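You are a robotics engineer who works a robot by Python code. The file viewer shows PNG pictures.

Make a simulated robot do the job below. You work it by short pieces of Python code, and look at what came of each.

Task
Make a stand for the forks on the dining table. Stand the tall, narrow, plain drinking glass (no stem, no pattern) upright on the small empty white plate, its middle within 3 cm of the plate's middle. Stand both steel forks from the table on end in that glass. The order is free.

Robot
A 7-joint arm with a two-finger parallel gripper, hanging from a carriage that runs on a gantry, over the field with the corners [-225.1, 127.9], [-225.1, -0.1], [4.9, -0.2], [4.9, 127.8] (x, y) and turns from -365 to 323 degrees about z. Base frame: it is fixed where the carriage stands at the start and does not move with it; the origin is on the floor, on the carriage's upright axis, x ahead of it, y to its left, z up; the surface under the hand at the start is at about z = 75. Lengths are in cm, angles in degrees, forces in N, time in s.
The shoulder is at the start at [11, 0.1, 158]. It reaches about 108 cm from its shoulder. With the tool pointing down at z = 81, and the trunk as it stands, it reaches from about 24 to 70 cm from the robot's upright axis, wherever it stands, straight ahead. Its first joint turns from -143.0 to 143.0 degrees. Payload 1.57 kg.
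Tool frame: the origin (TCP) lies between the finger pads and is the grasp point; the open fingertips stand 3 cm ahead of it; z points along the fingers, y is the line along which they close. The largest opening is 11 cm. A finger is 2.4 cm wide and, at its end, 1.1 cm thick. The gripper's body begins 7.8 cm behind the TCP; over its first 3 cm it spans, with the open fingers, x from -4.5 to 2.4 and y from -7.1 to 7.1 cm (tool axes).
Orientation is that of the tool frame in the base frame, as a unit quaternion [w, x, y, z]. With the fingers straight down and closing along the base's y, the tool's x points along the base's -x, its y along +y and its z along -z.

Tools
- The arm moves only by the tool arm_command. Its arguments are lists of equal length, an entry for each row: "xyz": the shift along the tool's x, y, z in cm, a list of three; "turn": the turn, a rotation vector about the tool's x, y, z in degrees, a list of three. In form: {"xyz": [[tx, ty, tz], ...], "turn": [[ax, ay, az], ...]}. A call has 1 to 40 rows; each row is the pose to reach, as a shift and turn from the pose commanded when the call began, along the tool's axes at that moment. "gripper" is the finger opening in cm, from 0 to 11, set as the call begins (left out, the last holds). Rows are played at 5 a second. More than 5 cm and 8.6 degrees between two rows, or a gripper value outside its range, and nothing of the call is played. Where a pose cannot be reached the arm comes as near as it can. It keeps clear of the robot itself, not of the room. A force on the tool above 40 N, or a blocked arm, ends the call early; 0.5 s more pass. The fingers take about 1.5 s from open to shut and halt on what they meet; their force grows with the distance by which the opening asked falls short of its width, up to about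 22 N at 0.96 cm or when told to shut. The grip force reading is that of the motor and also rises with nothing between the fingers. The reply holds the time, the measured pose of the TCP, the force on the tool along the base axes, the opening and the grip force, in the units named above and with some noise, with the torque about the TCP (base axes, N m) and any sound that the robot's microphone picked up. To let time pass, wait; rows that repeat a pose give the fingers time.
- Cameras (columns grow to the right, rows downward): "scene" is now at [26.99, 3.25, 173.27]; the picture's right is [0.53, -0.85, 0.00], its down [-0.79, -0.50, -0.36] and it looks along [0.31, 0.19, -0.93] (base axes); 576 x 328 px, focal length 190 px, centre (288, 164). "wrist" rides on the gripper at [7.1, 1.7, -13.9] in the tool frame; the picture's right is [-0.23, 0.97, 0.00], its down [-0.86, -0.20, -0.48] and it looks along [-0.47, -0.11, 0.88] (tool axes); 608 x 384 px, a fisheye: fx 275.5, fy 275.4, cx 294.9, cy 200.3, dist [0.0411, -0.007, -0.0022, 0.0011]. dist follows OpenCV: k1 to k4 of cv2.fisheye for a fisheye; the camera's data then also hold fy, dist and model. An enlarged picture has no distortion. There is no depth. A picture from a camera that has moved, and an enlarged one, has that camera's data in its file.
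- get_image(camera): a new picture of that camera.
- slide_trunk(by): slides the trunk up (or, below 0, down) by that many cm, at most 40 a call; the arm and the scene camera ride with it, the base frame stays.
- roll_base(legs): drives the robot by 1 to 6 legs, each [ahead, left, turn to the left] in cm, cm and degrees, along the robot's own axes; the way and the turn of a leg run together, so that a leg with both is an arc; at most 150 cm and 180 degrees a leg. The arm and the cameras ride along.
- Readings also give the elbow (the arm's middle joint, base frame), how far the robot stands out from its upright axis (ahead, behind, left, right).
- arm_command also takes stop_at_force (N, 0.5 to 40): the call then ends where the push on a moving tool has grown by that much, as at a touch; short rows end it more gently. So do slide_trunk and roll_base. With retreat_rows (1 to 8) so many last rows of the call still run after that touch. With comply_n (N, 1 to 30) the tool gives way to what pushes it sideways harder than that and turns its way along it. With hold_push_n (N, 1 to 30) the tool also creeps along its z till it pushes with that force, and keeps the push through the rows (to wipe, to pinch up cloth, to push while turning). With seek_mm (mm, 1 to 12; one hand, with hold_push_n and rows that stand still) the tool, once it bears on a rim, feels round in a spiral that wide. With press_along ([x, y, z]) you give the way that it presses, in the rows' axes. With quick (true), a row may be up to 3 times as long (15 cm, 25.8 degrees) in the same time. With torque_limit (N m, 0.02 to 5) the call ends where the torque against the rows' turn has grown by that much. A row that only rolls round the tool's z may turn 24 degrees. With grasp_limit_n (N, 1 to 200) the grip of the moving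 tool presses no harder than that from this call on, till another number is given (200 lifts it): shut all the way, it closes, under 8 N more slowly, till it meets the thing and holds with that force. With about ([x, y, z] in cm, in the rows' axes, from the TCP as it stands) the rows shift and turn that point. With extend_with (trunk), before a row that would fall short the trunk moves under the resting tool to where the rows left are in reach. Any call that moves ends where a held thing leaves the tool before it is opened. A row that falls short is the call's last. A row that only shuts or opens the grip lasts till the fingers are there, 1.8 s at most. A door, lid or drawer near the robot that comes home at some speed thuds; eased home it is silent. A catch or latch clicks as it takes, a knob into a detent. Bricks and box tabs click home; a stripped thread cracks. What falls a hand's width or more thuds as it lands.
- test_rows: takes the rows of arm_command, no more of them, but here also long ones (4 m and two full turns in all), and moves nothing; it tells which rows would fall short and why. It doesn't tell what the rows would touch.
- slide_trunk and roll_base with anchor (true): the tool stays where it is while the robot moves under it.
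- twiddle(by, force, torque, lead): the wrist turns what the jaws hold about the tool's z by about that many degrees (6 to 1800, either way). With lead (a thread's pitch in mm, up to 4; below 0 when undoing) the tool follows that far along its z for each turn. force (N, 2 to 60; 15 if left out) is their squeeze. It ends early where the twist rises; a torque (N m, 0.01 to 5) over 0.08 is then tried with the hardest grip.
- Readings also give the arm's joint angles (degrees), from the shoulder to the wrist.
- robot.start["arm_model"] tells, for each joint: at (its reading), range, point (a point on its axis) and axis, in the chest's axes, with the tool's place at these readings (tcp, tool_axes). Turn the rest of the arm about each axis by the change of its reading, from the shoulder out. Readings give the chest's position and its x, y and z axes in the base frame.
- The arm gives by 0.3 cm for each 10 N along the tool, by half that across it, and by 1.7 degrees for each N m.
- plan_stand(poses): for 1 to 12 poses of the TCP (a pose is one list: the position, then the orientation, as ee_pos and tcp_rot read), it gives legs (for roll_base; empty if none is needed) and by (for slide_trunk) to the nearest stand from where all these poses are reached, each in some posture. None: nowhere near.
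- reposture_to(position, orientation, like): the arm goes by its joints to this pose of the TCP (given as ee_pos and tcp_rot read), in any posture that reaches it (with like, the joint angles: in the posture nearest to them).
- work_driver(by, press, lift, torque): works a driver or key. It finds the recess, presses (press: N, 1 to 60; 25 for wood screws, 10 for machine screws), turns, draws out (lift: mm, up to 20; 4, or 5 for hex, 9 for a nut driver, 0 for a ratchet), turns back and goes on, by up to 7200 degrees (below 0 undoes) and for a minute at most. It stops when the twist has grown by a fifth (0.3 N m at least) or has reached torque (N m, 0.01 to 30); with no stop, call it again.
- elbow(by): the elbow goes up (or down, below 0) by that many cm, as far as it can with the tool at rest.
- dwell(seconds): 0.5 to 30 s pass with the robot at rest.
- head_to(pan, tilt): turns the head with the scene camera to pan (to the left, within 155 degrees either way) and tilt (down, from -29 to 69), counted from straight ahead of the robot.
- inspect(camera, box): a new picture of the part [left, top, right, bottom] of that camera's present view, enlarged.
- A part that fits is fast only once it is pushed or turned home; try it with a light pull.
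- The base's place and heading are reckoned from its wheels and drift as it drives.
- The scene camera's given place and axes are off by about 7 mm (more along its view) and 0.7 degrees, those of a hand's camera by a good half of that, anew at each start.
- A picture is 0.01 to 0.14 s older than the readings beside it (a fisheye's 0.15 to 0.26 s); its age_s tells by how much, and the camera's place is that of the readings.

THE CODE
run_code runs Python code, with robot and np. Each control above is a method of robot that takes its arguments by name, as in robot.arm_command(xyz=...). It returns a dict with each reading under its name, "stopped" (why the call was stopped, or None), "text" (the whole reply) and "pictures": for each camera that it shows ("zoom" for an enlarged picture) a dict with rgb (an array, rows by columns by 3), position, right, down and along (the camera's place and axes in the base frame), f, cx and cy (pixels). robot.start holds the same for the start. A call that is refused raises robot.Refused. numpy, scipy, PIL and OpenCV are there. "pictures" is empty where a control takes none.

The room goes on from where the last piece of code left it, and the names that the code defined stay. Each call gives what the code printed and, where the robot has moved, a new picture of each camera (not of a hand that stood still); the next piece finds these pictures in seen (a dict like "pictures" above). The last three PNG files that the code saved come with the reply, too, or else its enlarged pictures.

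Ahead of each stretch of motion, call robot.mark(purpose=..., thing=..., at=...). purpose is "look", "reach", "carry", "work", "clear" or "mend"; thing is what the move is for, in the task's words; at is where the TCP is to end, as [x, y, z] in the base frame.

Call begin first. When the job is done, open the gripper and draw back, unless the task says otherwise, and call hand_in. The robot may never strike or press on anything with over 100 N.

Request:
begin()

```text
The code runs in /workdir/runs/start0.
t: 0.0
ee_pos: [69.41, -37.36, 120.76]
tcp_rot: [0.0, -0.001, 1.0, 0.0]
force: [0.9, 0.4, -0.4]
ft_torque: [-0.01, -0.01, -0.01]
opening: 11.0
grasp_force: 0.0
joint angles: [43.1, 34.7, -7.1, -1.2, 3.4, -32.9, -28.7]
elbow: [50.41, -26.64, 150.31]
trunk travel left (down, up): [-43.3, 16.2]
robot x, y, heading: [-0.09, -0.21, -0.2]
stands out: [76.0, 14.0, 12.3, 44.5]
chest position: [-0.03, 0.24, 149.52]
chest axes: [[1.0, 0.0, 0.0], [0.0, 1.0, 0.0], [0.0, 0.0, 1.0]]
head pan, tilt: [32.1, 68.8]
at 0 s; pictures: scene, wrist
```

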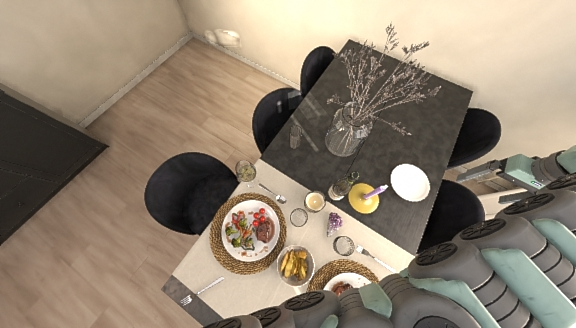

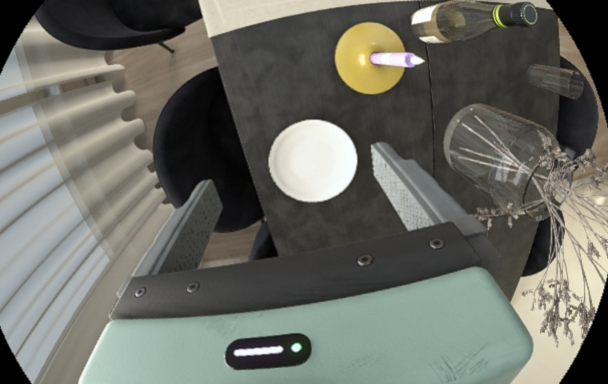

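```python
from PIL import Image
import cv2
print(robot.start.keys())
print(robot.start['arm_model'])
for k,p in robot.start['pictures'].items():
    print(k,{a:b for a,b in p.items() if a!='rgb'})
r=robot.inspect(camera='scene',box=[150,100,450,328])
z1=r['pictures']['zoom']
print(r['text'],z1['rgb'].shape,{a:b for a,b in z1.items() if a!='rgb'})
r=robot.inspect(camera='scene',box=[260,100,356,170])
z2=r['pictures']['zoom']
r=robot.inspect(camera='wrist',box=[500,40,608,120])
z3=r['pictures']['zoom']
```

```text
dict_keys(['stopped', 'text', 't', 'ee_pos', 'tcp_rot', 'force', 'ft_torque', 'opening', 'grasp_force', 'joint angles', 'elbow', 'trunk travel left (down, up)', 'robot x, y, heading', 'stands out', 'chest position', 'chest axes', 'head pan, tilt', 'pictures', 'arm_model'])
{'at': [43.11, 34.68, -7.12, -1.22, 3.44, -32.92, -28.74], 'range': [[-141.0, 141.0], [-24.0, 37.0], [-36.0, 36.0], [-17.0, 37.0], [-164.0, 164.0], [-39.0, 39.0], [-172.0, 172.0]], 'point': [[11.0, 0.0, 8.5], [18.16, -6.7, -7.65], [27.9, -14.71, -4.51], [50.3, -26.91, 0.81], [55.95, -30.01, 1.79], [69.38, -37.38, -5.45], [69.38, -37.38, -11.45]], 'axis': [[0.0, 0.0, -1.0], [-2.05, -2.1903, 0.0], [0.354, -0.3313, -1.9403], [-1.9528, -3.4828, 0.2384], [0.8665, -0.4755, 0.1518], [-1.4433, -2.63, 0.001], [-0.0004, -0.0001, -1.0]], 'slides': [False, False, False, False, False, False, False], 'tcp': [69.37, -37.38, -28.75], 'tool_axes': [[-1.0, 0.0002, 0.0004], [0.0002, 1.0, -0.0001], [-0.0004, -0.0001, -1.0]]}
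scene {'position': array([ 26.99,   3.25, 173.27]), 'right': array([ 0.5313, -0.8472,  0.    ]), 'down': array([-0.7896, -0.4951, -0.3624]), 'along': array([ 0.307 ,  0.1925, -0.932 ]), 'f': 190.3, 'cx': 288.0, 'cy': 164.0, 'age_s': 0.126}
wrist {'position': array([ 62.39, -35.54, 134.65]), 'right': array([2.265e-01, 9.740e-01, 7.000e-04]), 'down': array([ 0.855 , -0.1991,  0.479 ]), 'along': array([ 0.4666, -0.1079, -0.8779]), 'f': 275.5, 'cx': 294.9, 'cy': 200.3, 'fy': 275.4, 'dist': array([ 0.0411, -0.007 , -0.0022,  0.0011]), 'model': 'fisheye', 'age_s': 0.211}
1.44 times; it has an f, cx and cy of its own (328, 576, 3) {'position': array([ 26.99,   3.25, 173.27]), 'right': array([ 0.5313, -0.8472,  0.    ]), 'down': array([-0.7896, -0.4951, -0.3624]), 'along': array([ 0.307 ,  0.1925, -0.932 ]), 'f': 273.7, 'cx': 270.7, 'cy': 92.1, 'age_s': 0.126}
at 0 s; pictures: 002_zoom.png, 003_zoom.png, 004_zoom.png
```

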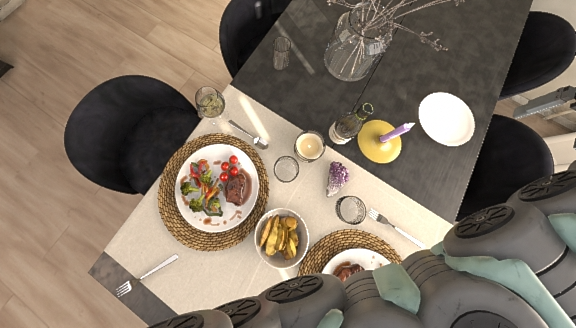

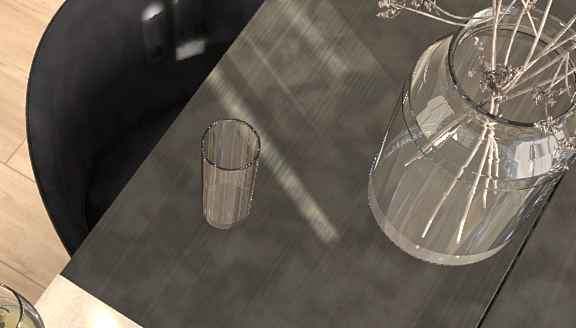

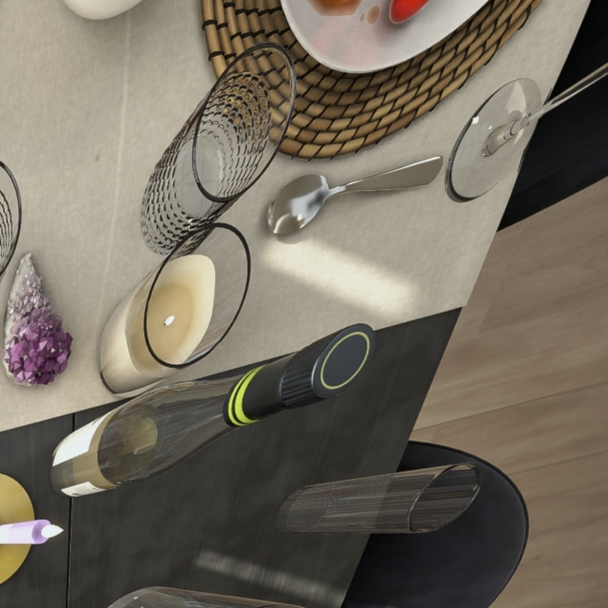

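```python
from scipy.spatial.transform import Rotation as Rot
np.set_printoptions(precision=2,suppress=True)
def meta(p): return {a:b for a,b in p.items() if a!='rgb'}
def ray(p,u,v):
    if p.get('model')=='fisheye':
        K=np.array([[p['f'],0,p['cx']],[0,p['fy'],p['cy']],[0,0,1.]])
        x,y=cv2.fisheye.undistortPoints(np.array([[[u,v]]],float),K,np.array(p['dist'],float))[0,0]
    else:
        x=(u-p['cx'])/p['f'];y=(v-p['cy'])/p.get('fy',p['f'])
    d=np.array(p['along'])+x*np.array(p['right'])+y*np.array(p['down'])
    return np.array(p['position'],float),d/np.linalg.norm(d)
def onz(p,u,v,z):
    o,d=ray(p,u,v);return o+d*(z-o[2])/d[2]
def proj(p,X):
    X=np.atleast_2d(np.array(X,float))-p['position']
    c=np.stack([X@p['right'],X@p['down'],X@p['along']],1)
    if p.get('model')=='fisheye':
        r=np.hypot(c[:,0],c[:,1]);th=np.arctan2(r,c[:,2]);k=p['dist']
        td=th*(1+k[0]*th**2+k[1]*th**4+k[2]*th**6+k[3]*th**8)
        return np.stack([p['cx']+p['f']*td*c[:,0]/r,p['cy']+p['fy']*td*c[:,1]/r],1)
    return np.stack([p['cx']+p['f']*c[:,0]/c[:,2],p['cy']+p['f']*c[:,1]/c[:,2]],1)
def tri(*obs):
    A=np.zeros((3,3));b=np.zeros(3);rs=[ray(*o) for o in obs]
    for o,d in rs:
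        M=np.eye(3)-np.outer(d,d);A+=M;b+=M@o
    X=np.linalg.solve(A,b)
    return X,[round(float(np.linalg.norm(np.cross(X-o,d))),2) for o,d in rs]
def zoom(cam,box):
    return robot.inspect(camera=cam,box=[int(b) for b in box])['pictures']['zoom']
def save(p,name,s=2):
    a=p['rgb'] if isinstance(p,dict) else p
    Image.fromarray(cv2.resize(np.asarray(a),None,fx=s,fy=s,interpolation=cv2.INTER_CUBIC)).save(name)
print(meta(z2),meta(z3))
S0=robot.start['pictures']['scene'];W0=robot.start['pictures']['wrist']
zfA=zoom('scene',[156,262,252,317])
zfB=zoom('scene',[326,226,422,281])
zp=zoom('scene',[345,155,441,220])
save(zfA,'a.png');save(zfB,'b.png');save(zp,'c.png')
```

```text
{'position': array([ 26.99,   3.25, 173.27]), 'right': array([ 0.53, -0.85,  0.  ]), 'down': array([-0.79, -0.5 , -0.36]), 'along': array([ 0.31,  0.19, -0.93]), 'f': 891.6, 'cx': 194.3, 'cy': 299.9, 'age_s': 0.126} {'position': array([ 62.39, -35.54, 134.65]), 'right': array([0.23, 0.97, 0.  ]), 'down': array([ 0.85, -0.2 ,  0.48]), 'along': array([ 0.47, -0.11, -0.88]), 'f': 341.2, 'cx': -123.9, 'cy': 731.5, 'age_s': 0.211}
at 0 s; pictures: a.png, b.png, c.png
```

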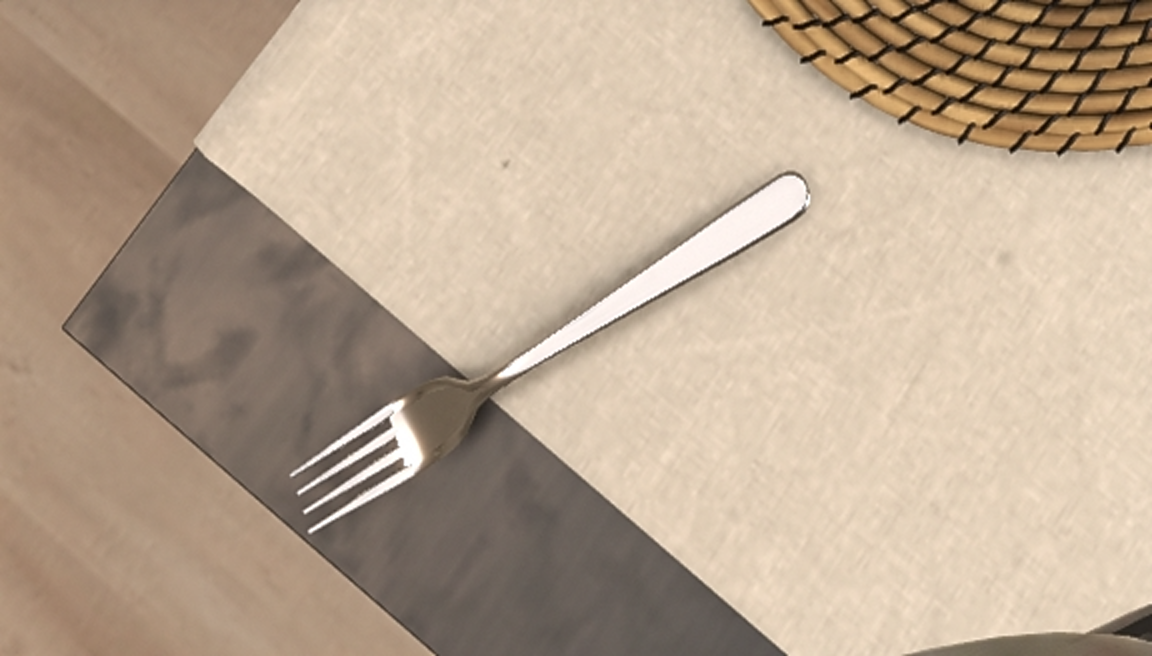

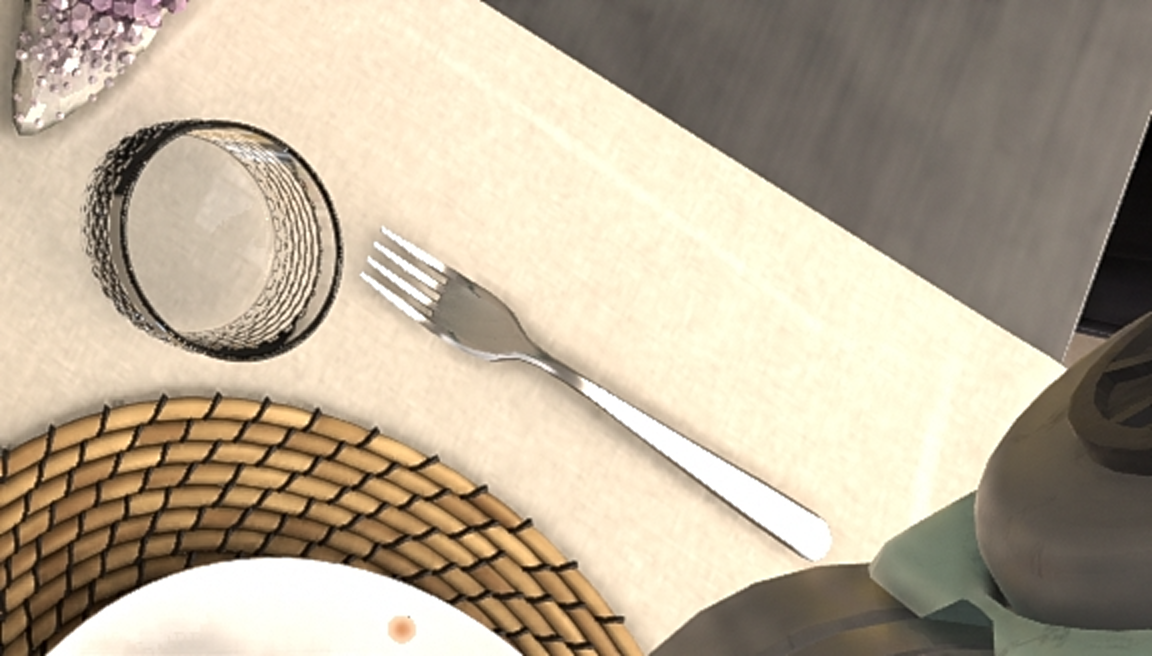

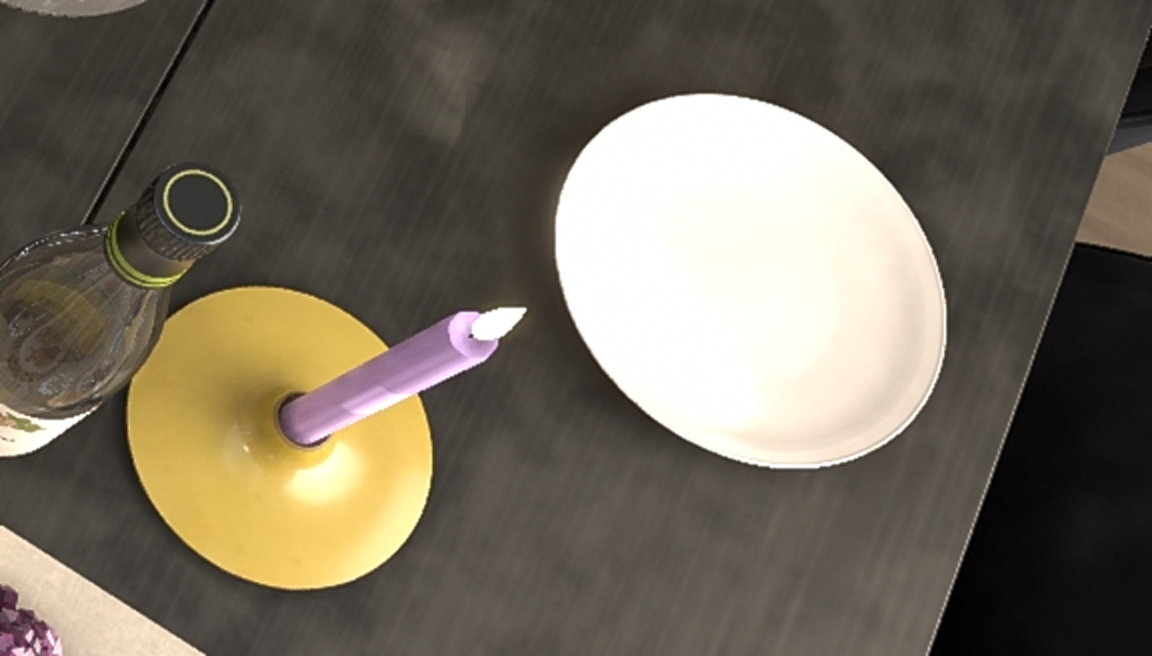

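```python
print('fork A',onz(zfA,300/2,505/2,76.5),onz(zfA,500/2,378/2,76.5),onz(zfA,803/2,186/2,75.5))
print('fork B',onz(zfB,371/2,251/2,76.5),onz(zfB,545/2,362/2,76.5),onz(zfB,828/2,545/2,75.5))
print('plate',onz(zp,750/2,280/2,77),onz(W0,313,160,77))
print('glass bottom',onz(z2,224,208,75),onz(z3,296,510,75))
print('glass top',tri((z2,231,145),(z3,447,498)))
print('bottle top',tri((zp,197/2,202/2),(z3,347,359)))
print('flame tip',tri((zp,526/2,309/2),(z3,63,531)))
w1=zoom('wrist',[240,10,440,210]);save(w1,'a.png')
w2=zoom('wrist',[515,55,595,105]);save(w2,'b.png')
w3=zoom('wrist',[440,90,608,350]);save(w3,'c.png')
print(meta(w1),meta(w2),meta(w3))
```

```text
fork A [-19.36  27.81  76.5 ] [-12.69  24.38  76.5 ] [-2.44 19.1  75.5 ]
fork B [ 40.71 -26.04  76.5 ] [ 40.68 -33.36  76.5 ] [ 40.69 -45.3   75.5 ]
plate [ 83.74 -36.59  77.  ] [ 84.  -36.4  77. ]
glass bottom [71.6 26.9 75. ] [71.94 25.72 75.  ]
glass top (array([72.12, 26.83, 89.28]), [0.08, 0.08])
bottle top (array([ 58.98,  -6.23, 106.18]), [0.34, 0.34])
flame tip (array([ 64.62, -19.75, 100.36]), [0.44, 0.44])
{'position': array([ 62.39, -35.54, 134.65]), 'right': array([0.23, 0.97, 0.  ]), 'down': array([ 0.85, -0.2 ,  0.48]), 'along': array([ 0.47, -0.11, -0.88]), 'f': 647.4, 'cx': 158.1, 'cy': 582.8, 'age_s': 0.211} {'position': array([ 62.39, -35.54, 134.65]), 'right': array([0.23, 0.97, 0.  ]), 'down': array([ 0.85, -0.2 ,  0.48]), 'along': array([ 0.47, -0.11, -0.88]), 'f': 359.1, 'cx': -162.4, 'cy': 770.0, 'age_s': 0.211} {'position': array([ 62.39, -35.54, 134.65]), 'right': array([0.23, 0.97, 0.  ]), 'down': array([ 0.85, -0.2 ,  0.48]), 'along': array([ 0.47, -0.11, -0.88]), 'f': 141.8, 'cx': 303.8, 'cy': 303.8, 'age_s': 0.211}
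at 0 s; pictures: a.png, b.png, c.png
```

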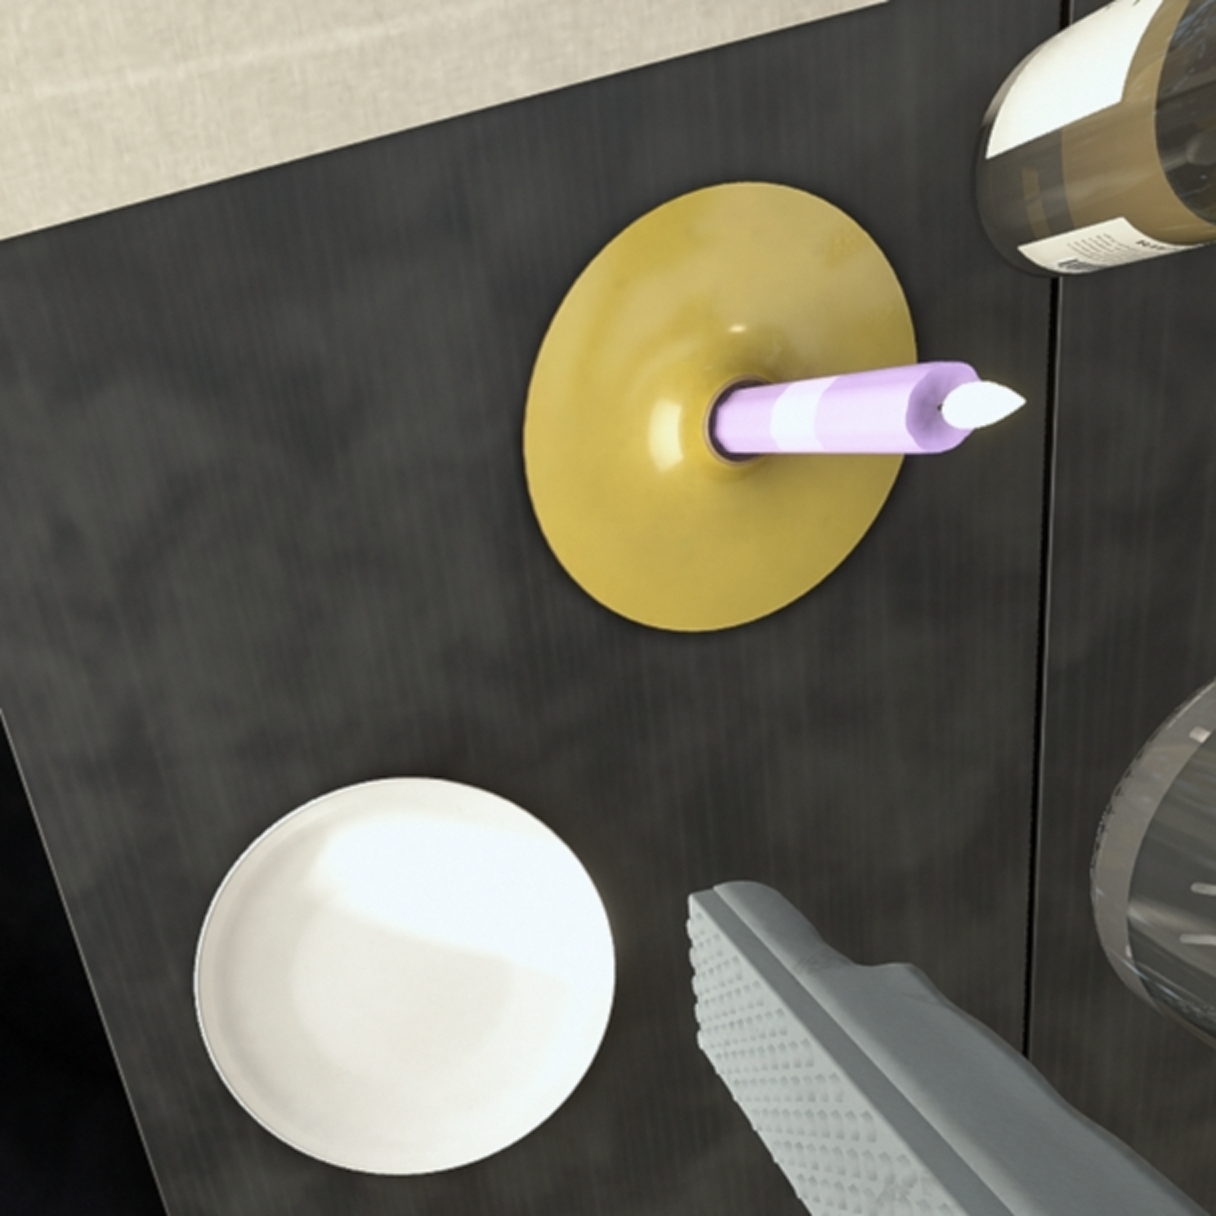

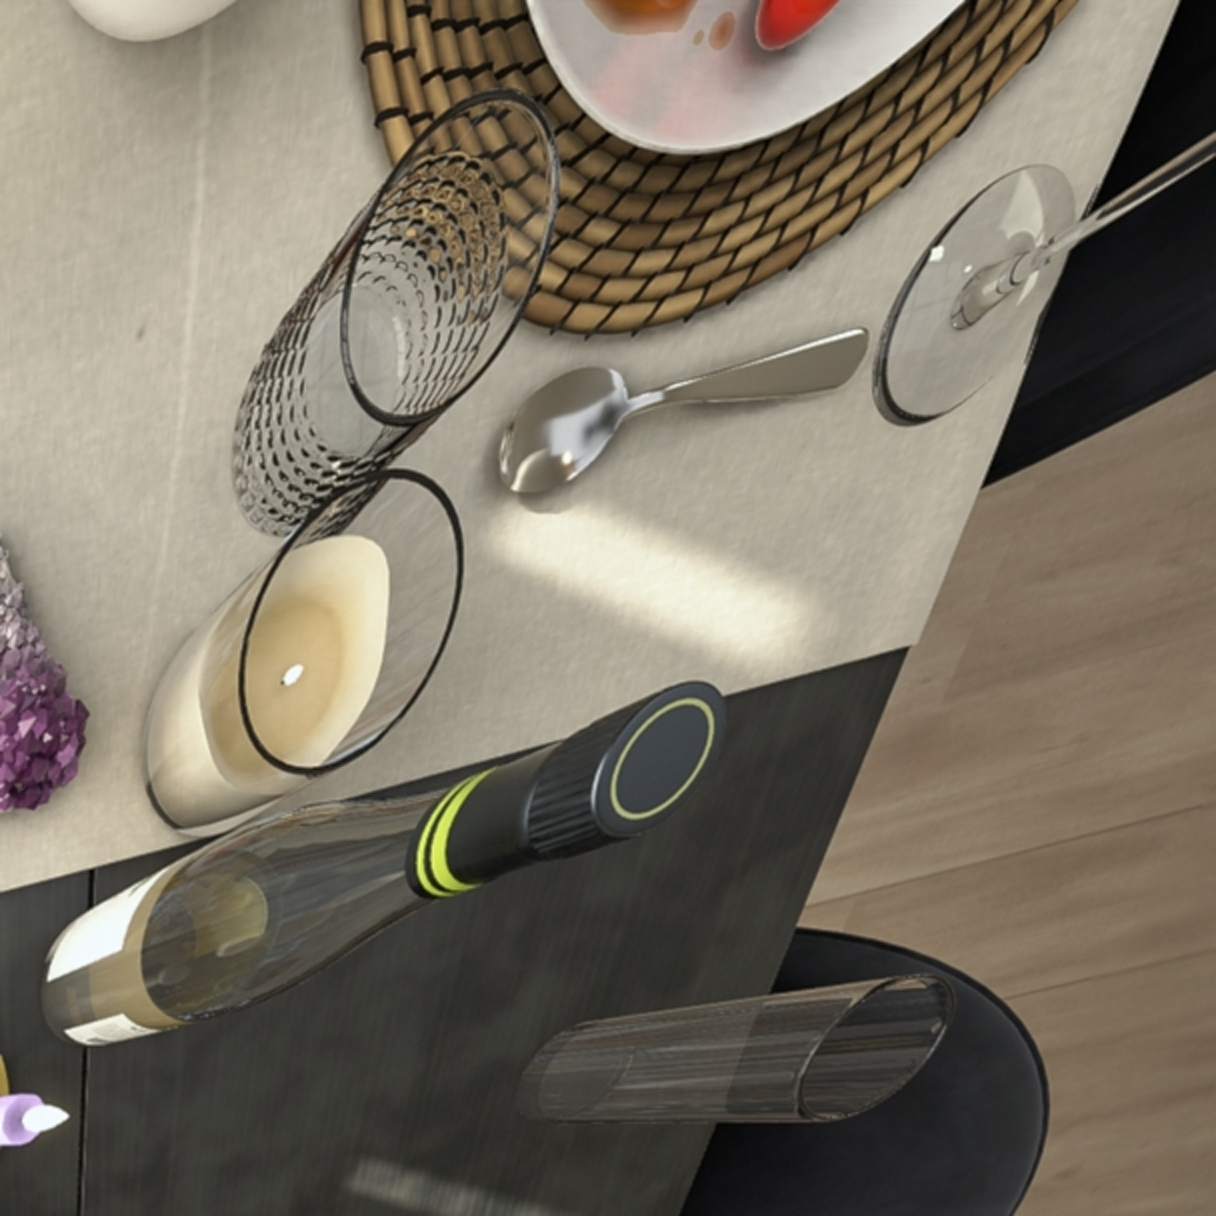

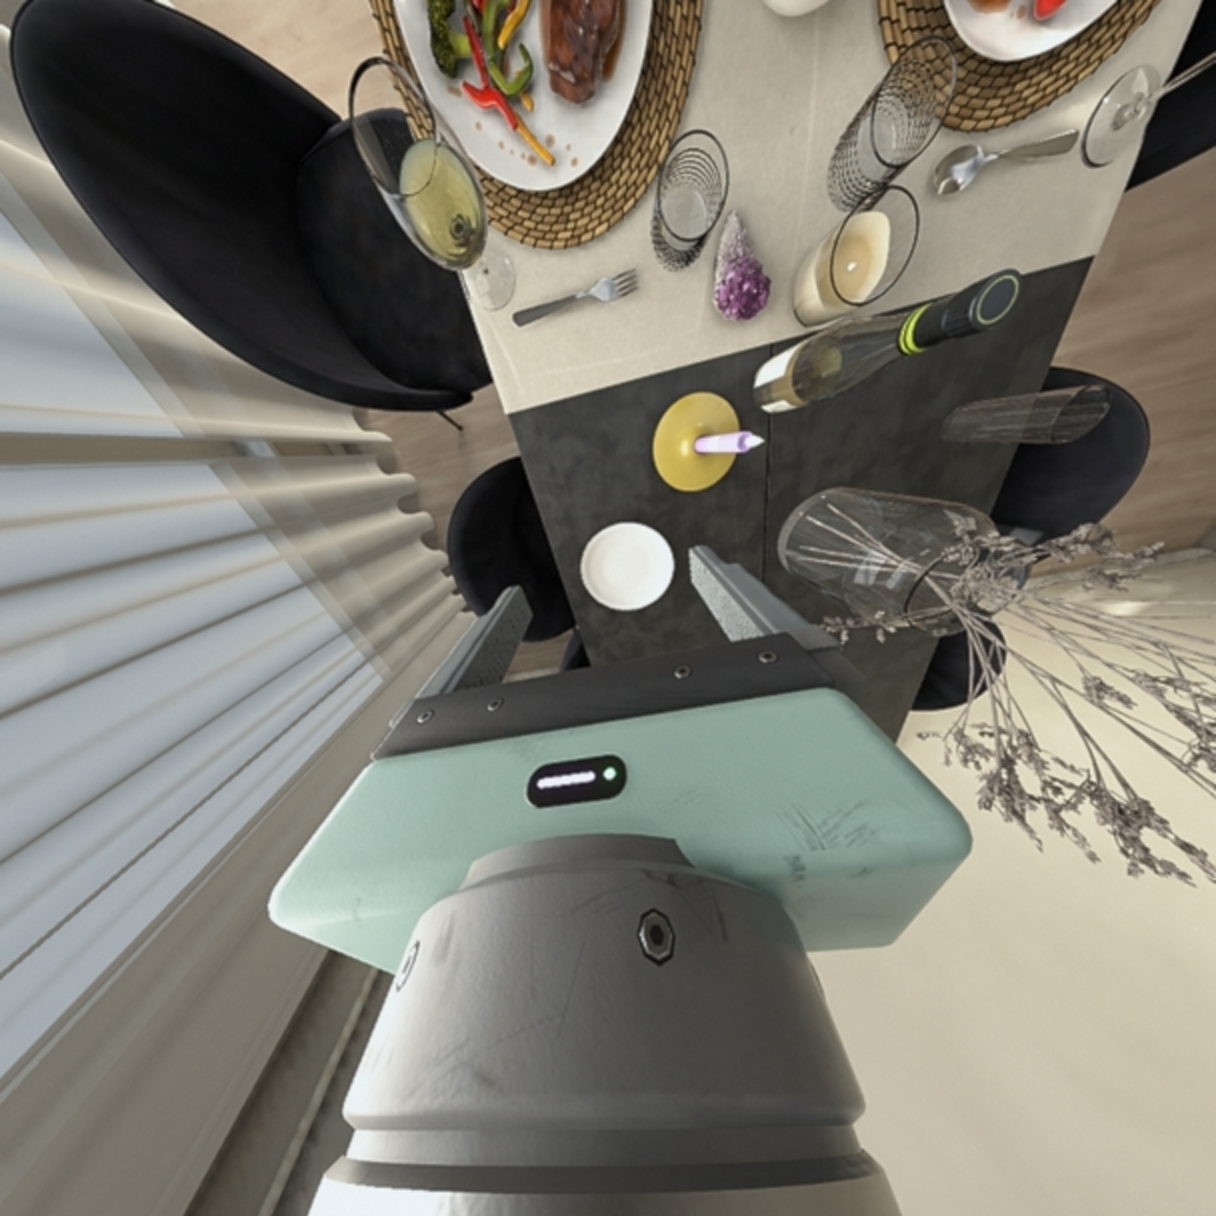

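```python
zv=zoom('scene',[290,15,480,165]);save(zv,'a.png')
print(meta(zv))
for b in ([200,0,330,20],[210,-150,380,0]):
    try:
        w4=zoom('wrist',b);print(meta(w4));save(w4,'b.png')
    except Exception as e: print(e)
w5=zoom('wrist',[470,130,590,340]);save(w5,'c.png');print(meta(w5))
print('wine foot',onz(w3,490/2,278/2,75.3))
for z in (93,95,97,99): print('rim',z,onz(w3,393/2,125/2,z),onz(w3,350/2,110/2,z),onz(w3,438/2,145/2,z),onz(w3,375/2,57/2,z),onz(w3,413/2,195/2,z))
print('forkB',onz(w3,637/2,280/2,76.5),onz(w3,513/2,319/2,75.4))
print(tri((w3,637/2,280/2),(zfB,371/2,251/2)),tri((w3,513/2,319/2),(zfB,828/2,545/2)))
print('pattern glass rim',tri((w3,694/2,185/2),(zfB,232/2,240/2)))
print('cloth corner',tri((w3,508/2,413/2),(zfB,1062/2,366/2)))
for uv in [(161,289),(349,40),(473,91),(416,256),(260,159)]: print(onz(S0,*uv,75))
```

```text
{'position': array([ 26.99,   3.25, 173.27]), 'right': array([ 0.53, -0.85,  0.  ]), 'down': array([-0.79, -0.5 , -0.36]), 'along': array([ 0.31,  0.19, -0.93]), 'f': 416.1, 'cx': 75.9, 'cy': 325.8, 'age_s': 0.126}
{'position': array([ 62.39, -35.54, 134.65]), 'right': array([0.23, 0.97, 0.  ]), 'down': array([ 0.85, -0.2 ,  0.48]), 'along': array([ 0.47, -0.11, -0.88]), 'f': 1044.6, 'cx': 448.4, 'cy': 1171.7, 'age_s': 0.211}
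-150 is not a number from 0 to 384
{'position': array([ 62.39, -35.54, 134.65]), 'right': array([0.23, 0.97, 0.  ]), 'down': array([ 0.85, -0.2 ,  0.48]), 'along': array([ 0.47, -0.11, -0.88]), 'f': 237.5, 'cx': 98.6, 'cy': 98.6, 'age_s': 0.211}
wine foot [ 36.7  -47.14  75.3 ]
rim 93 [ 33.87 -47.99  93.  ] [ 32.36 -51.13  93.  ] [ 35.7  -44.72  93.  ] [ 30.63 -47.52  93.  ] [ 37.73 -48.41  93.  ]
rim 95 [ 35.24 -47.39  95.  ] [ 33.8  -50.38  95.  ] [ 36.98 -44.27  95.  ] [ 32.15 -46.95  95.  ] [ 38.91 -47.79  95.  ]
rim 97 [ 36.61 -46.79  97.  ] [ 35.25 -49.63  97.  ] [ 38.26 -43.83  97.  ] [ 33.68 -46.37  97.  ] [ 40.1  -47.17  97.  ]
rim 99 [ 37.98 -46.19  99.  ] [ 36.69 -48.88  99.  ] [ 39.55 -43.39  99.  ] [ 35.2  -45.79  99.  ] [ 41.28 -46.55  99.  ]
forkB [ 42.17 -26.48  76.5 ] [ 41.61 -45.53  75.4 ]
(array([ 41.22, -26.4 ,  74.47]), [0.34, 0.34]) (array([ 40.99, -45.92,  73.94]), [0.17, 0.17])
pattern glass rim (array([ 37.74, -19.66,  81.97]), [0.28, 0.28])
cloth corner (array([ 52.06, -51.73,  73.31]), [0.31, 0.31])
[-20.57  39.59  75.  ]
[167.05  37.64  75.  ]
[166.58 -51.42  75.  ]
[ 52.08 -51.49  75.  ]
[53.58 38.42 75.  ]
at 0 s; pictures: a.png, b.png, c.png
```

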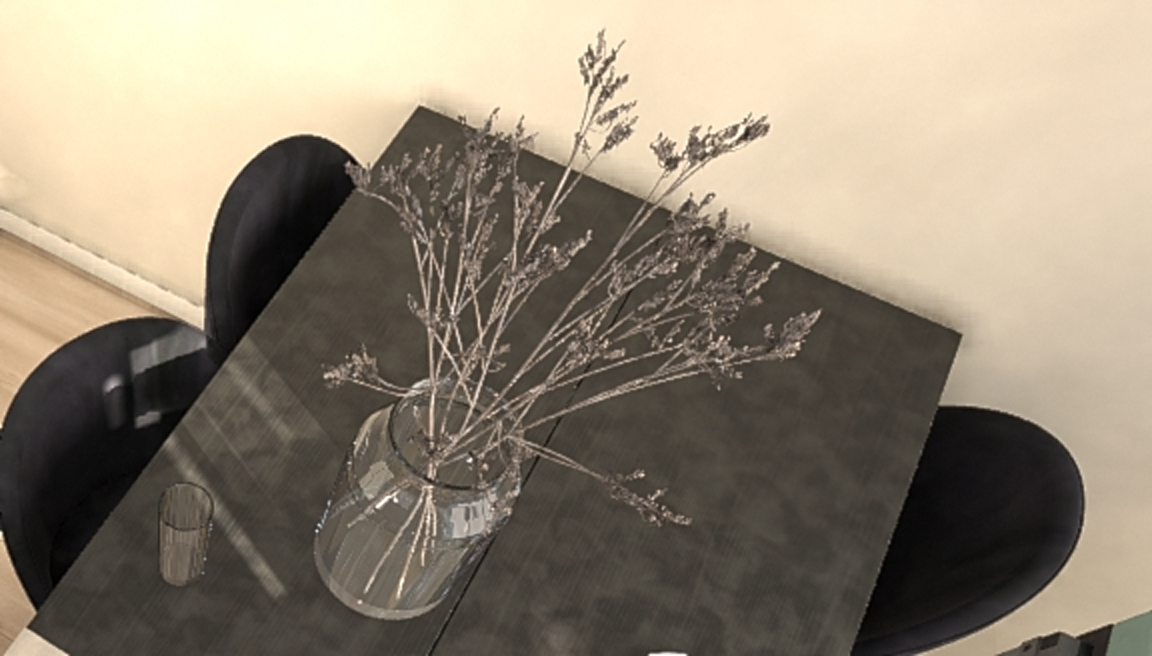

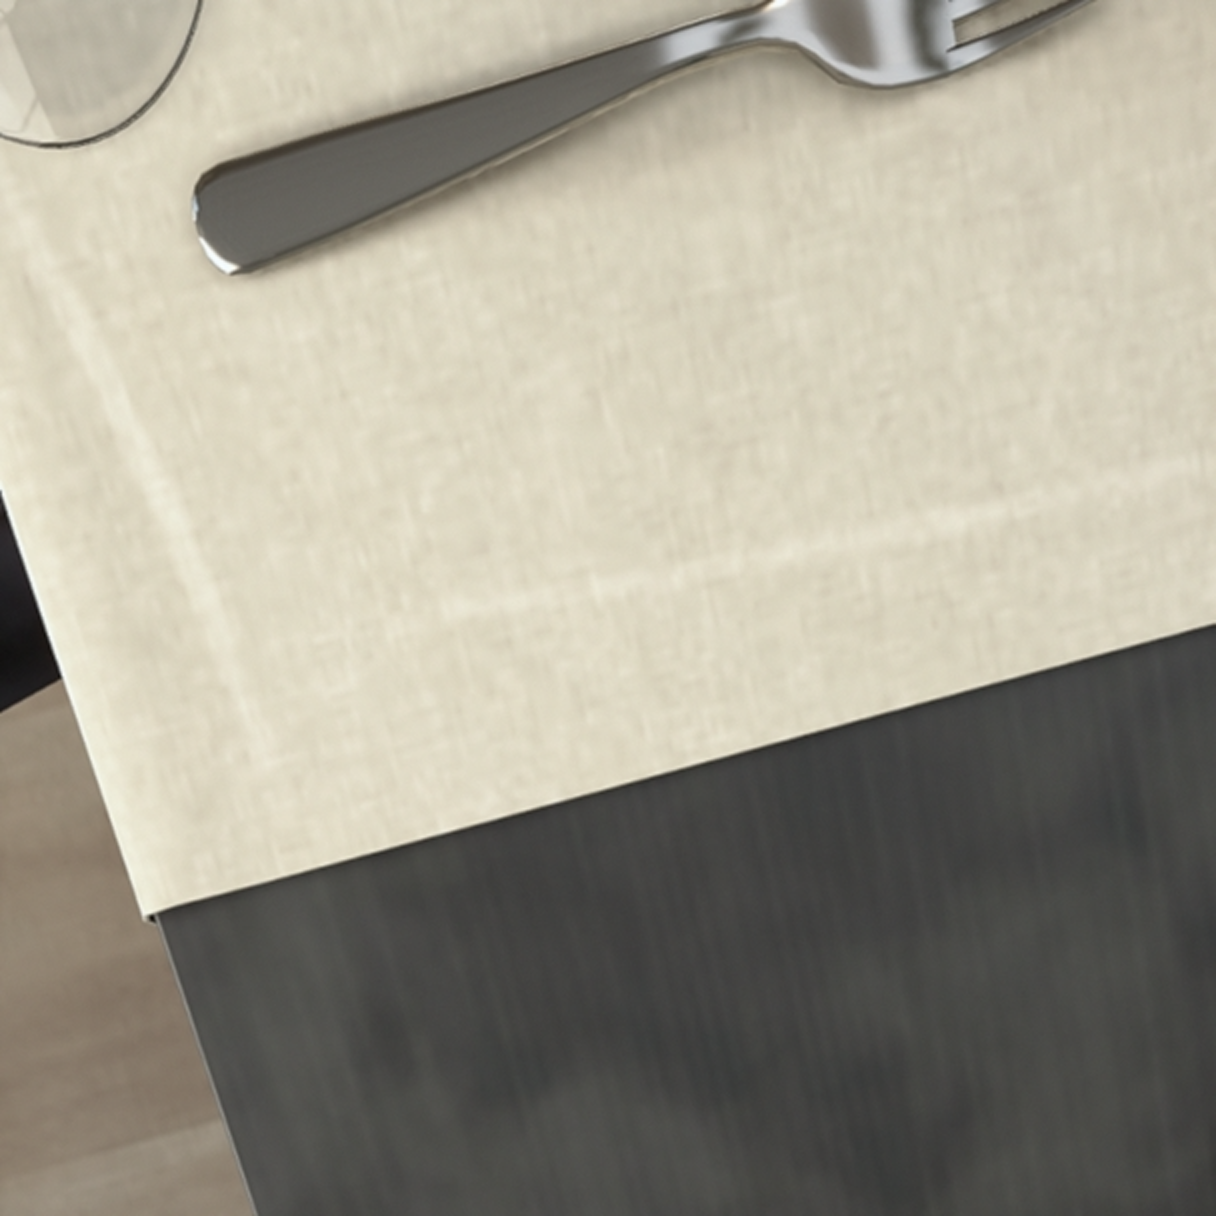

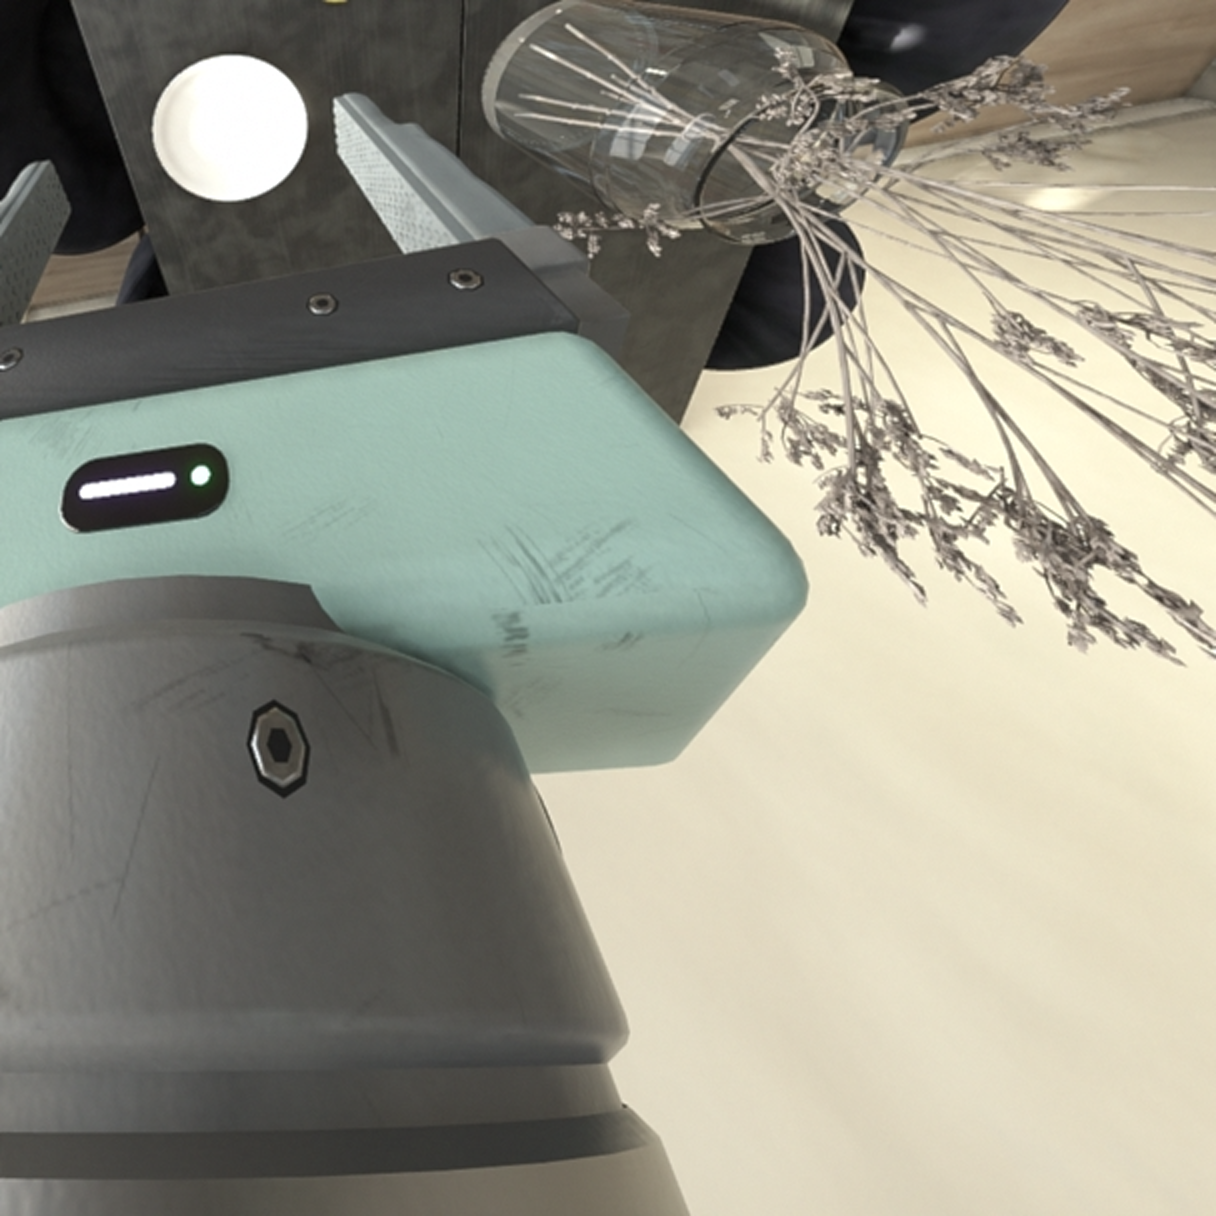

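```python
for a,b in [((690,521),(556,220)),((325,375),(1130,95)),((325,375),(1030,60)),((820,311),(925,602)),((778,263),(1018,622)),((748,225),(1183,663)),((455,432),(797,165)),((512,470),(810,160)),((395,495),(790,55)),((740,375),(718,410)),((440,450),(810,160))]:
    print(a,b,tri((zv,a[0]/2,a[1]/2),(w5,b[0]/2,b[1]/2)))
def q2R(q): return Rot.from_quat([q[1],q[2],q[3],q[0]]).as_matrix()
def R2q(R):
    q=Rot.from_matrix(R).as_quat();return [float(q[3]),float(q[0]),float(q[1]),float(q[2])]
st=robot.start;P0=np.array(st['ee_pos']);R0=q2R(st['tcp_rot'])
for uv in [(375,760),(835,688),(270,905),(970,835),(410,708),(790,633)]:
    o,d=ray(w3,uv[0]/2,uv[1]/2);o=R0.T@(o-P0);d=R0.T@d
    print(uv,o+d*(2.4-o[0])/d[0])
for uv in [(690,547),(515,586)]:
    o,d=ray(w3,uv[0]/2,uv[1]/2);o=R0.T@(o-P0);d=R0.T@d
    print('tip',uv,o+d*(3-o[2])/d[2])
def rx(a):
    a=np.radians(a);c,s=np.cos(a),np.sin(a);return np.array([[1,0,0],[0,c,-s],[0,s,c]])
def ry(a):
    a=np.radians(a);c,s=np.cos(a),np.sin(a);return np.array([[c,0,s],[0,1,0],[-s,0,c]])
def rz(a):
    a=np.radians(a);c,s=np.cos(a),np.sin(a);return np.array([[c,-s,0],[s,c,0],[0,0,1]])
def fk(q,chest,head=0,off=0):
    R=rz(head);p=np.array(chest,float)+R@[11,0,8.5];pts=[p]
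    R=R@rz(-q[0])
    p=p-R[:,2]*8.5;pts.append(p)
    for M,n,Ls in ((ry(-q[1]),3,[6.5]*3),(rx(q[2]),2,[6.5]*2),(ry(-q[3]),4,[6.5]*4),(rz(-q[4]),1,[6.0]),(ry(-q[5]),3,[6.5,6.5,6.0]),(rz(-q[6]),1,[17.3])):
        for L in Ls:
            R=R@M;p=p-R[:,2]*L;pts.append(p)
    return p,R@rz(off)@np.diag([-1,1,-1]),np.array(pts)
am=st['arm_model']
p,R,pts=fk(am['at'],[0,0,0]);print(pts,R);print(np.array(am['point']))
```

```text
(690, 521) (556, 220) (array([ 83.04, -16.99, 109.32]), [0.41, 0.41])
(325, 375) (1130, 95) (array([ 83.47,  18.24, 106.05]), [0.12, 0.12])
(325, 375) (1030, 60) (array([ 83.72,  18.46, 102.85]), [1.76, 1.76])
(820, 311) (925, 602) (array([ 90.13, -13.77, 126.32]), [0.11, 0.11])
(778, 263) (1018, 622) (array([ 92.55,  -9.73, 126.52]), [0.22, 0.22])
(748, 225) (1183, 663) (array([ 92.8 ,  -6.35, 127.96]), [0.31, 0.31])
(455, 432) (797, 165) (array([ 86.87,   4.47, 102.61]), [0.01, 0.01])
(512, 470) (810, 160) (array([ 82.05,  -1.83, 107.84]), [0.5, 0.5])
(395, 495) (790, 55) (array([80.23,  6.56, 97.89]), [0.06, 0.06])
(740, 375) (718, 410) (array([ 90.99, -13.11, 117.82]), [0.38, 0.38])
(440, 450) (810, 160) (array([ 85.67,   4.9 , 102.24]), [0.99, 0.99])
(375, 760) [  2.4   -4.51 -10.01]
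(835, 688) [  2.4    5.02 -10.05]
(270, 905) [  2.4   -4.42 -12.3 ]
(970, 835) [  2.4    4.95 -12.31]
(410, 708) [ 2.4  -4.66 -8.52]
(790, 633) [ 2.4   5.18 -8.31]
tip (690, 547) [0.98 5.57 3.  ]
tip (515, 586) [ 0.98 -5.76  3.  ]
[[ 11.     0.     8.5 ]
 [ 11.     0.     0.  ]
 [ 13.7   -2.53  -5.35]
 [ 18.14  -6.68  -7.64]
 [ 22.74 -10.99  -6.06]
 [ 26.76 -15.86  -4.49]
 [ 30.13 -21.2   -2.97]
 [ 33.52 -26.57  -1.57]
 [ 36.94 -31.95  -0.31]
 [ 40.38 -37.36   0.81]
 [ 43.83 -42.77   1.8 ]
 [ 47.02 -47.77   2.71]
 [ 50.56 -52.54   0.07]
 [ 53.06 -55.13  -5.35]
 [ 53.66 -54.74 -11.31]
 [ 55.37 -53.61 -28.48]] [[-0.88  0.46  0.1 ]
 [ 0.47  0.88  0.07]
 [-0.06  0.1  -0.99]]
[[ 11.     0.     8.5 ]
 [ 18.16  -6.7   -7.65]
 [ 27.9  -14.71  -4.51]
 [ 50.3  -26.91   0.81]
 [ 55.95 -30.01   1.79]
 [ 69.38 -37.38  -5.45]
 [ 69.38 -37.38 -11.45]]
at 0 s; pictures: none, as the robot has not moved
```

```python
def fk(q,chest,head=0):
    R=rz(head);p=np.array(chest,float)+R@[11,0,8.5];pts=[p]
    R=R@rz(-q[0])
    p=p-R[:,2]*8.5;pts.append(p)
    for M,n,Ls in ((ry(-q[1]),3,[6.5]*3),(rx(-q[2]),2,[6.5]*2),(ry(-q[3]),4,[6.5]*4),(rz(-q[4]),1,[6.0]),(ry(-q[5]),3,[6.5,6.5,6.0]),(rz(-q[6]),1,[17.3])):
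        for L in Ls:
            R=R@M;p=p-R[:,2]*L;pts.append(p)
    return p,R@np.diag([-1,1,-1]),np.array(pts)
p,R,pts=fk(am['at'],[0,0,0]);print(pts[[3,5,9,10,13,14,15]],R)
from scipy.optimize import least_squares
lo,hi=np.array(am['range']).T
def ik(P,R,chest,head,q0,w=0.01):
    q0=np.clip(q0,lo+.01,hi-.01)
    def f(q):
        p,Rr,_=fk(q,chest,head)
        return np.r_[p-P,Rot.from_matrix(Rr@R.T).as_rotvec()*30,w*(q-q0)*[1,3,2,4,1,3,1]/10]
    s=least_squares(f,q0,bounds=(lo,hi),max_nfev=60)
    return s.x,np.linalg.norm(s.fun[:6])
def toolR(head,pitch,camup=True):
    # fingers point along heading, pitch degrees below level
    z=rz(head)@[np.cos(np.radians(pitch)),0,-np.sin(np.radians(pitch))]
    y=rz(head)@[0,-1 if camup else 1,0]
    return np.stack([np.cross(y,z),y,z],1)
print(toolR(0,90,False),toolR(0,0,True))
rng=np.random.default_rng(0)
def sols(P,R,chest,head,n=8):
    out=[]
    for i in range(n):
        q0=rng.uniform(lo,hi)*0.7; q0[0]=head-np.degrees(np.arctan2(P[1]-chest[1],P[0]-chest[0]))
        q,e=ik(np.array(P,float),R,chest,head,q0)
        if e<0.1: out.append(q)
    return out
for cz in (149.5,140,130,120):
  for pitch in (0,15,30,45,60):
    for hd in (0,):
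        s=sols([83.8,-36.5,92 if pitch<30 else 86],toolR(hd,pitch),[4.8,0,cz],-20,5)
        print(cz,pitch,hd,len(s),s[:2])
```

```text
[[ 18.14  -6.68  -7.64]
 [ 27.86 -14.68  -4.49]
 [ 50.21 -26.85   0.81]
 [ 55.84 -29.94   1.8 ]
 [ 69.33 -37.35  -5.42]
 [ 69.33 -37.35 -11.42]
 [ 69.32 -37.35 -28.72]] [[-1.  0. -0.]
 [ 0.  1. -0.]
 [ 0. -0. -1.]]
[[-1.  0.  0.]
 [ 0.  1.  0.]
 [-0.  0. -1.]] [[-0.  0.  1.]
 [ 0. -1.  0.]
 [ 1.  0.  0.]]
149.5 0 0 0 []
149.5 15 0 0 []
149.5 30 0 0 []
149.5 45 0 0 []
149.5 60 0 0 []
140 0 0 4 [array([   1.59,   15.01,    9.84,    2.23,  -44.78,   17.91, -132.78]), array([  -0.45,   15.23,   10.86,    1.66,  -43.25,   18.29, -133.38])]
140 15 0 5 [array([ 47.93,  12.  , -16.71,   8.76,  54.3 , -13.1 ,  88.57]), array([ -0.83,  12.05,  12.42,  10.08, -81.22,  12.5 , -87.26])]
140 30 0 5 [array([  1.51,  27.04,  10.81, -12.  , 113.55, -14.1 ,  37.82]), array([-10.17,  14.5 ,  16.31,   6.28,  84.88, -13.24, 102.89])]
140 45 0 4 [array([  5.42,  29.2 ,   6.56, -11.75,  85.14,  -8.89,  66.43]), array([  16.3 ,   16.04,   -1.  ,   10.07, -151.07,   17.71,  -45.44])]
140 60 0 5 [array([  4.96,  27.23,   4.33,  -5.17,  28.14, -12.9 , 128.08]), array([  -1.35,   22.38,    8.34,    2.62, -152.82,   18.39,  -43.73])]
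130 0 0 5 [array([ 11.1 ,  11.05,   6.21,  13.76, -78.14,  12.73, -91.9 ]), array([ -3.51,  10.77,  15.31,  12.15, -58.2 ,  12.16, -97.72])]
130 15 0 4 [array([ 14.89,  11.27,   3.94,  17.69,  59.72, -15.85, 126.95]), array([-15.04,  34.27,  30.57, -17.  , 100.6 , -18.57,  25.83])]
130 30 0 5 [array([-18.45,  12.18,  24.96,  11.56,  79.07, -15.63, 130.9 ]), array([  8.7 ,  12.7 ,   7.14,  16.19,  48.78, -18.31, 137.16])]
130 45 0 5 [array([   0.88,   35.69,   12.35,  -17.  ,  -99.26,    8.1 , -119.22]), array([ -19.28,   15.85,   24.46,   10.74, -122.08,   21.19,  -38.84])]
130 60 0 3 [array([  9.49,  19.88,   1.73,  12.07,  17.32, -27.39, 149.5 ]), array([ -21.44,   23.09,   22.35,    4.73, -145.53,   23.71,  -43.09])]
120 0 0 5 [array([ 27.92,  10.87,  -6.46,  19.14,  59.91, -15.99, 116.64]), array([  15.05,   11.08,    4.65,   19.03, -105.37,   13.84,  -59.73])]
120 15 0 3 [array([-26.34,   9.75,  36.  ,  13.61, -76.03,  13.44, -45.5 ]), array([-26.34,   9.75,  36.  ,  13.61, -76.02,  13.44, -45.51])]
120 30 0 5 [array([ 42.58,  12.74, -22.37,  18.27,   5.74, -24.32, 134.12]), array([-25.14,  12.38,  33.19,  13.03, -97.72,  18.31, -36.82])]
120 45 0 3 [array([ -30.33,   17.93,   33.37,   10.03, -117.73,   24.55,  -37.13]), array([ -32.21,   18.21,   34.2 ,    9.3 , -117.45,   24.4 ,  -38.75])]
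120 60 0 3 [array([ 44.76,  37.  , -24.91,  -8.13,  32.18, -15.02, 149.51]), array([ -23.91,   24.41,   25.32,    7.73, -147.17,   28.73,  -38.12])]
at 0 s; pictures: none, as the robot has not moved
```

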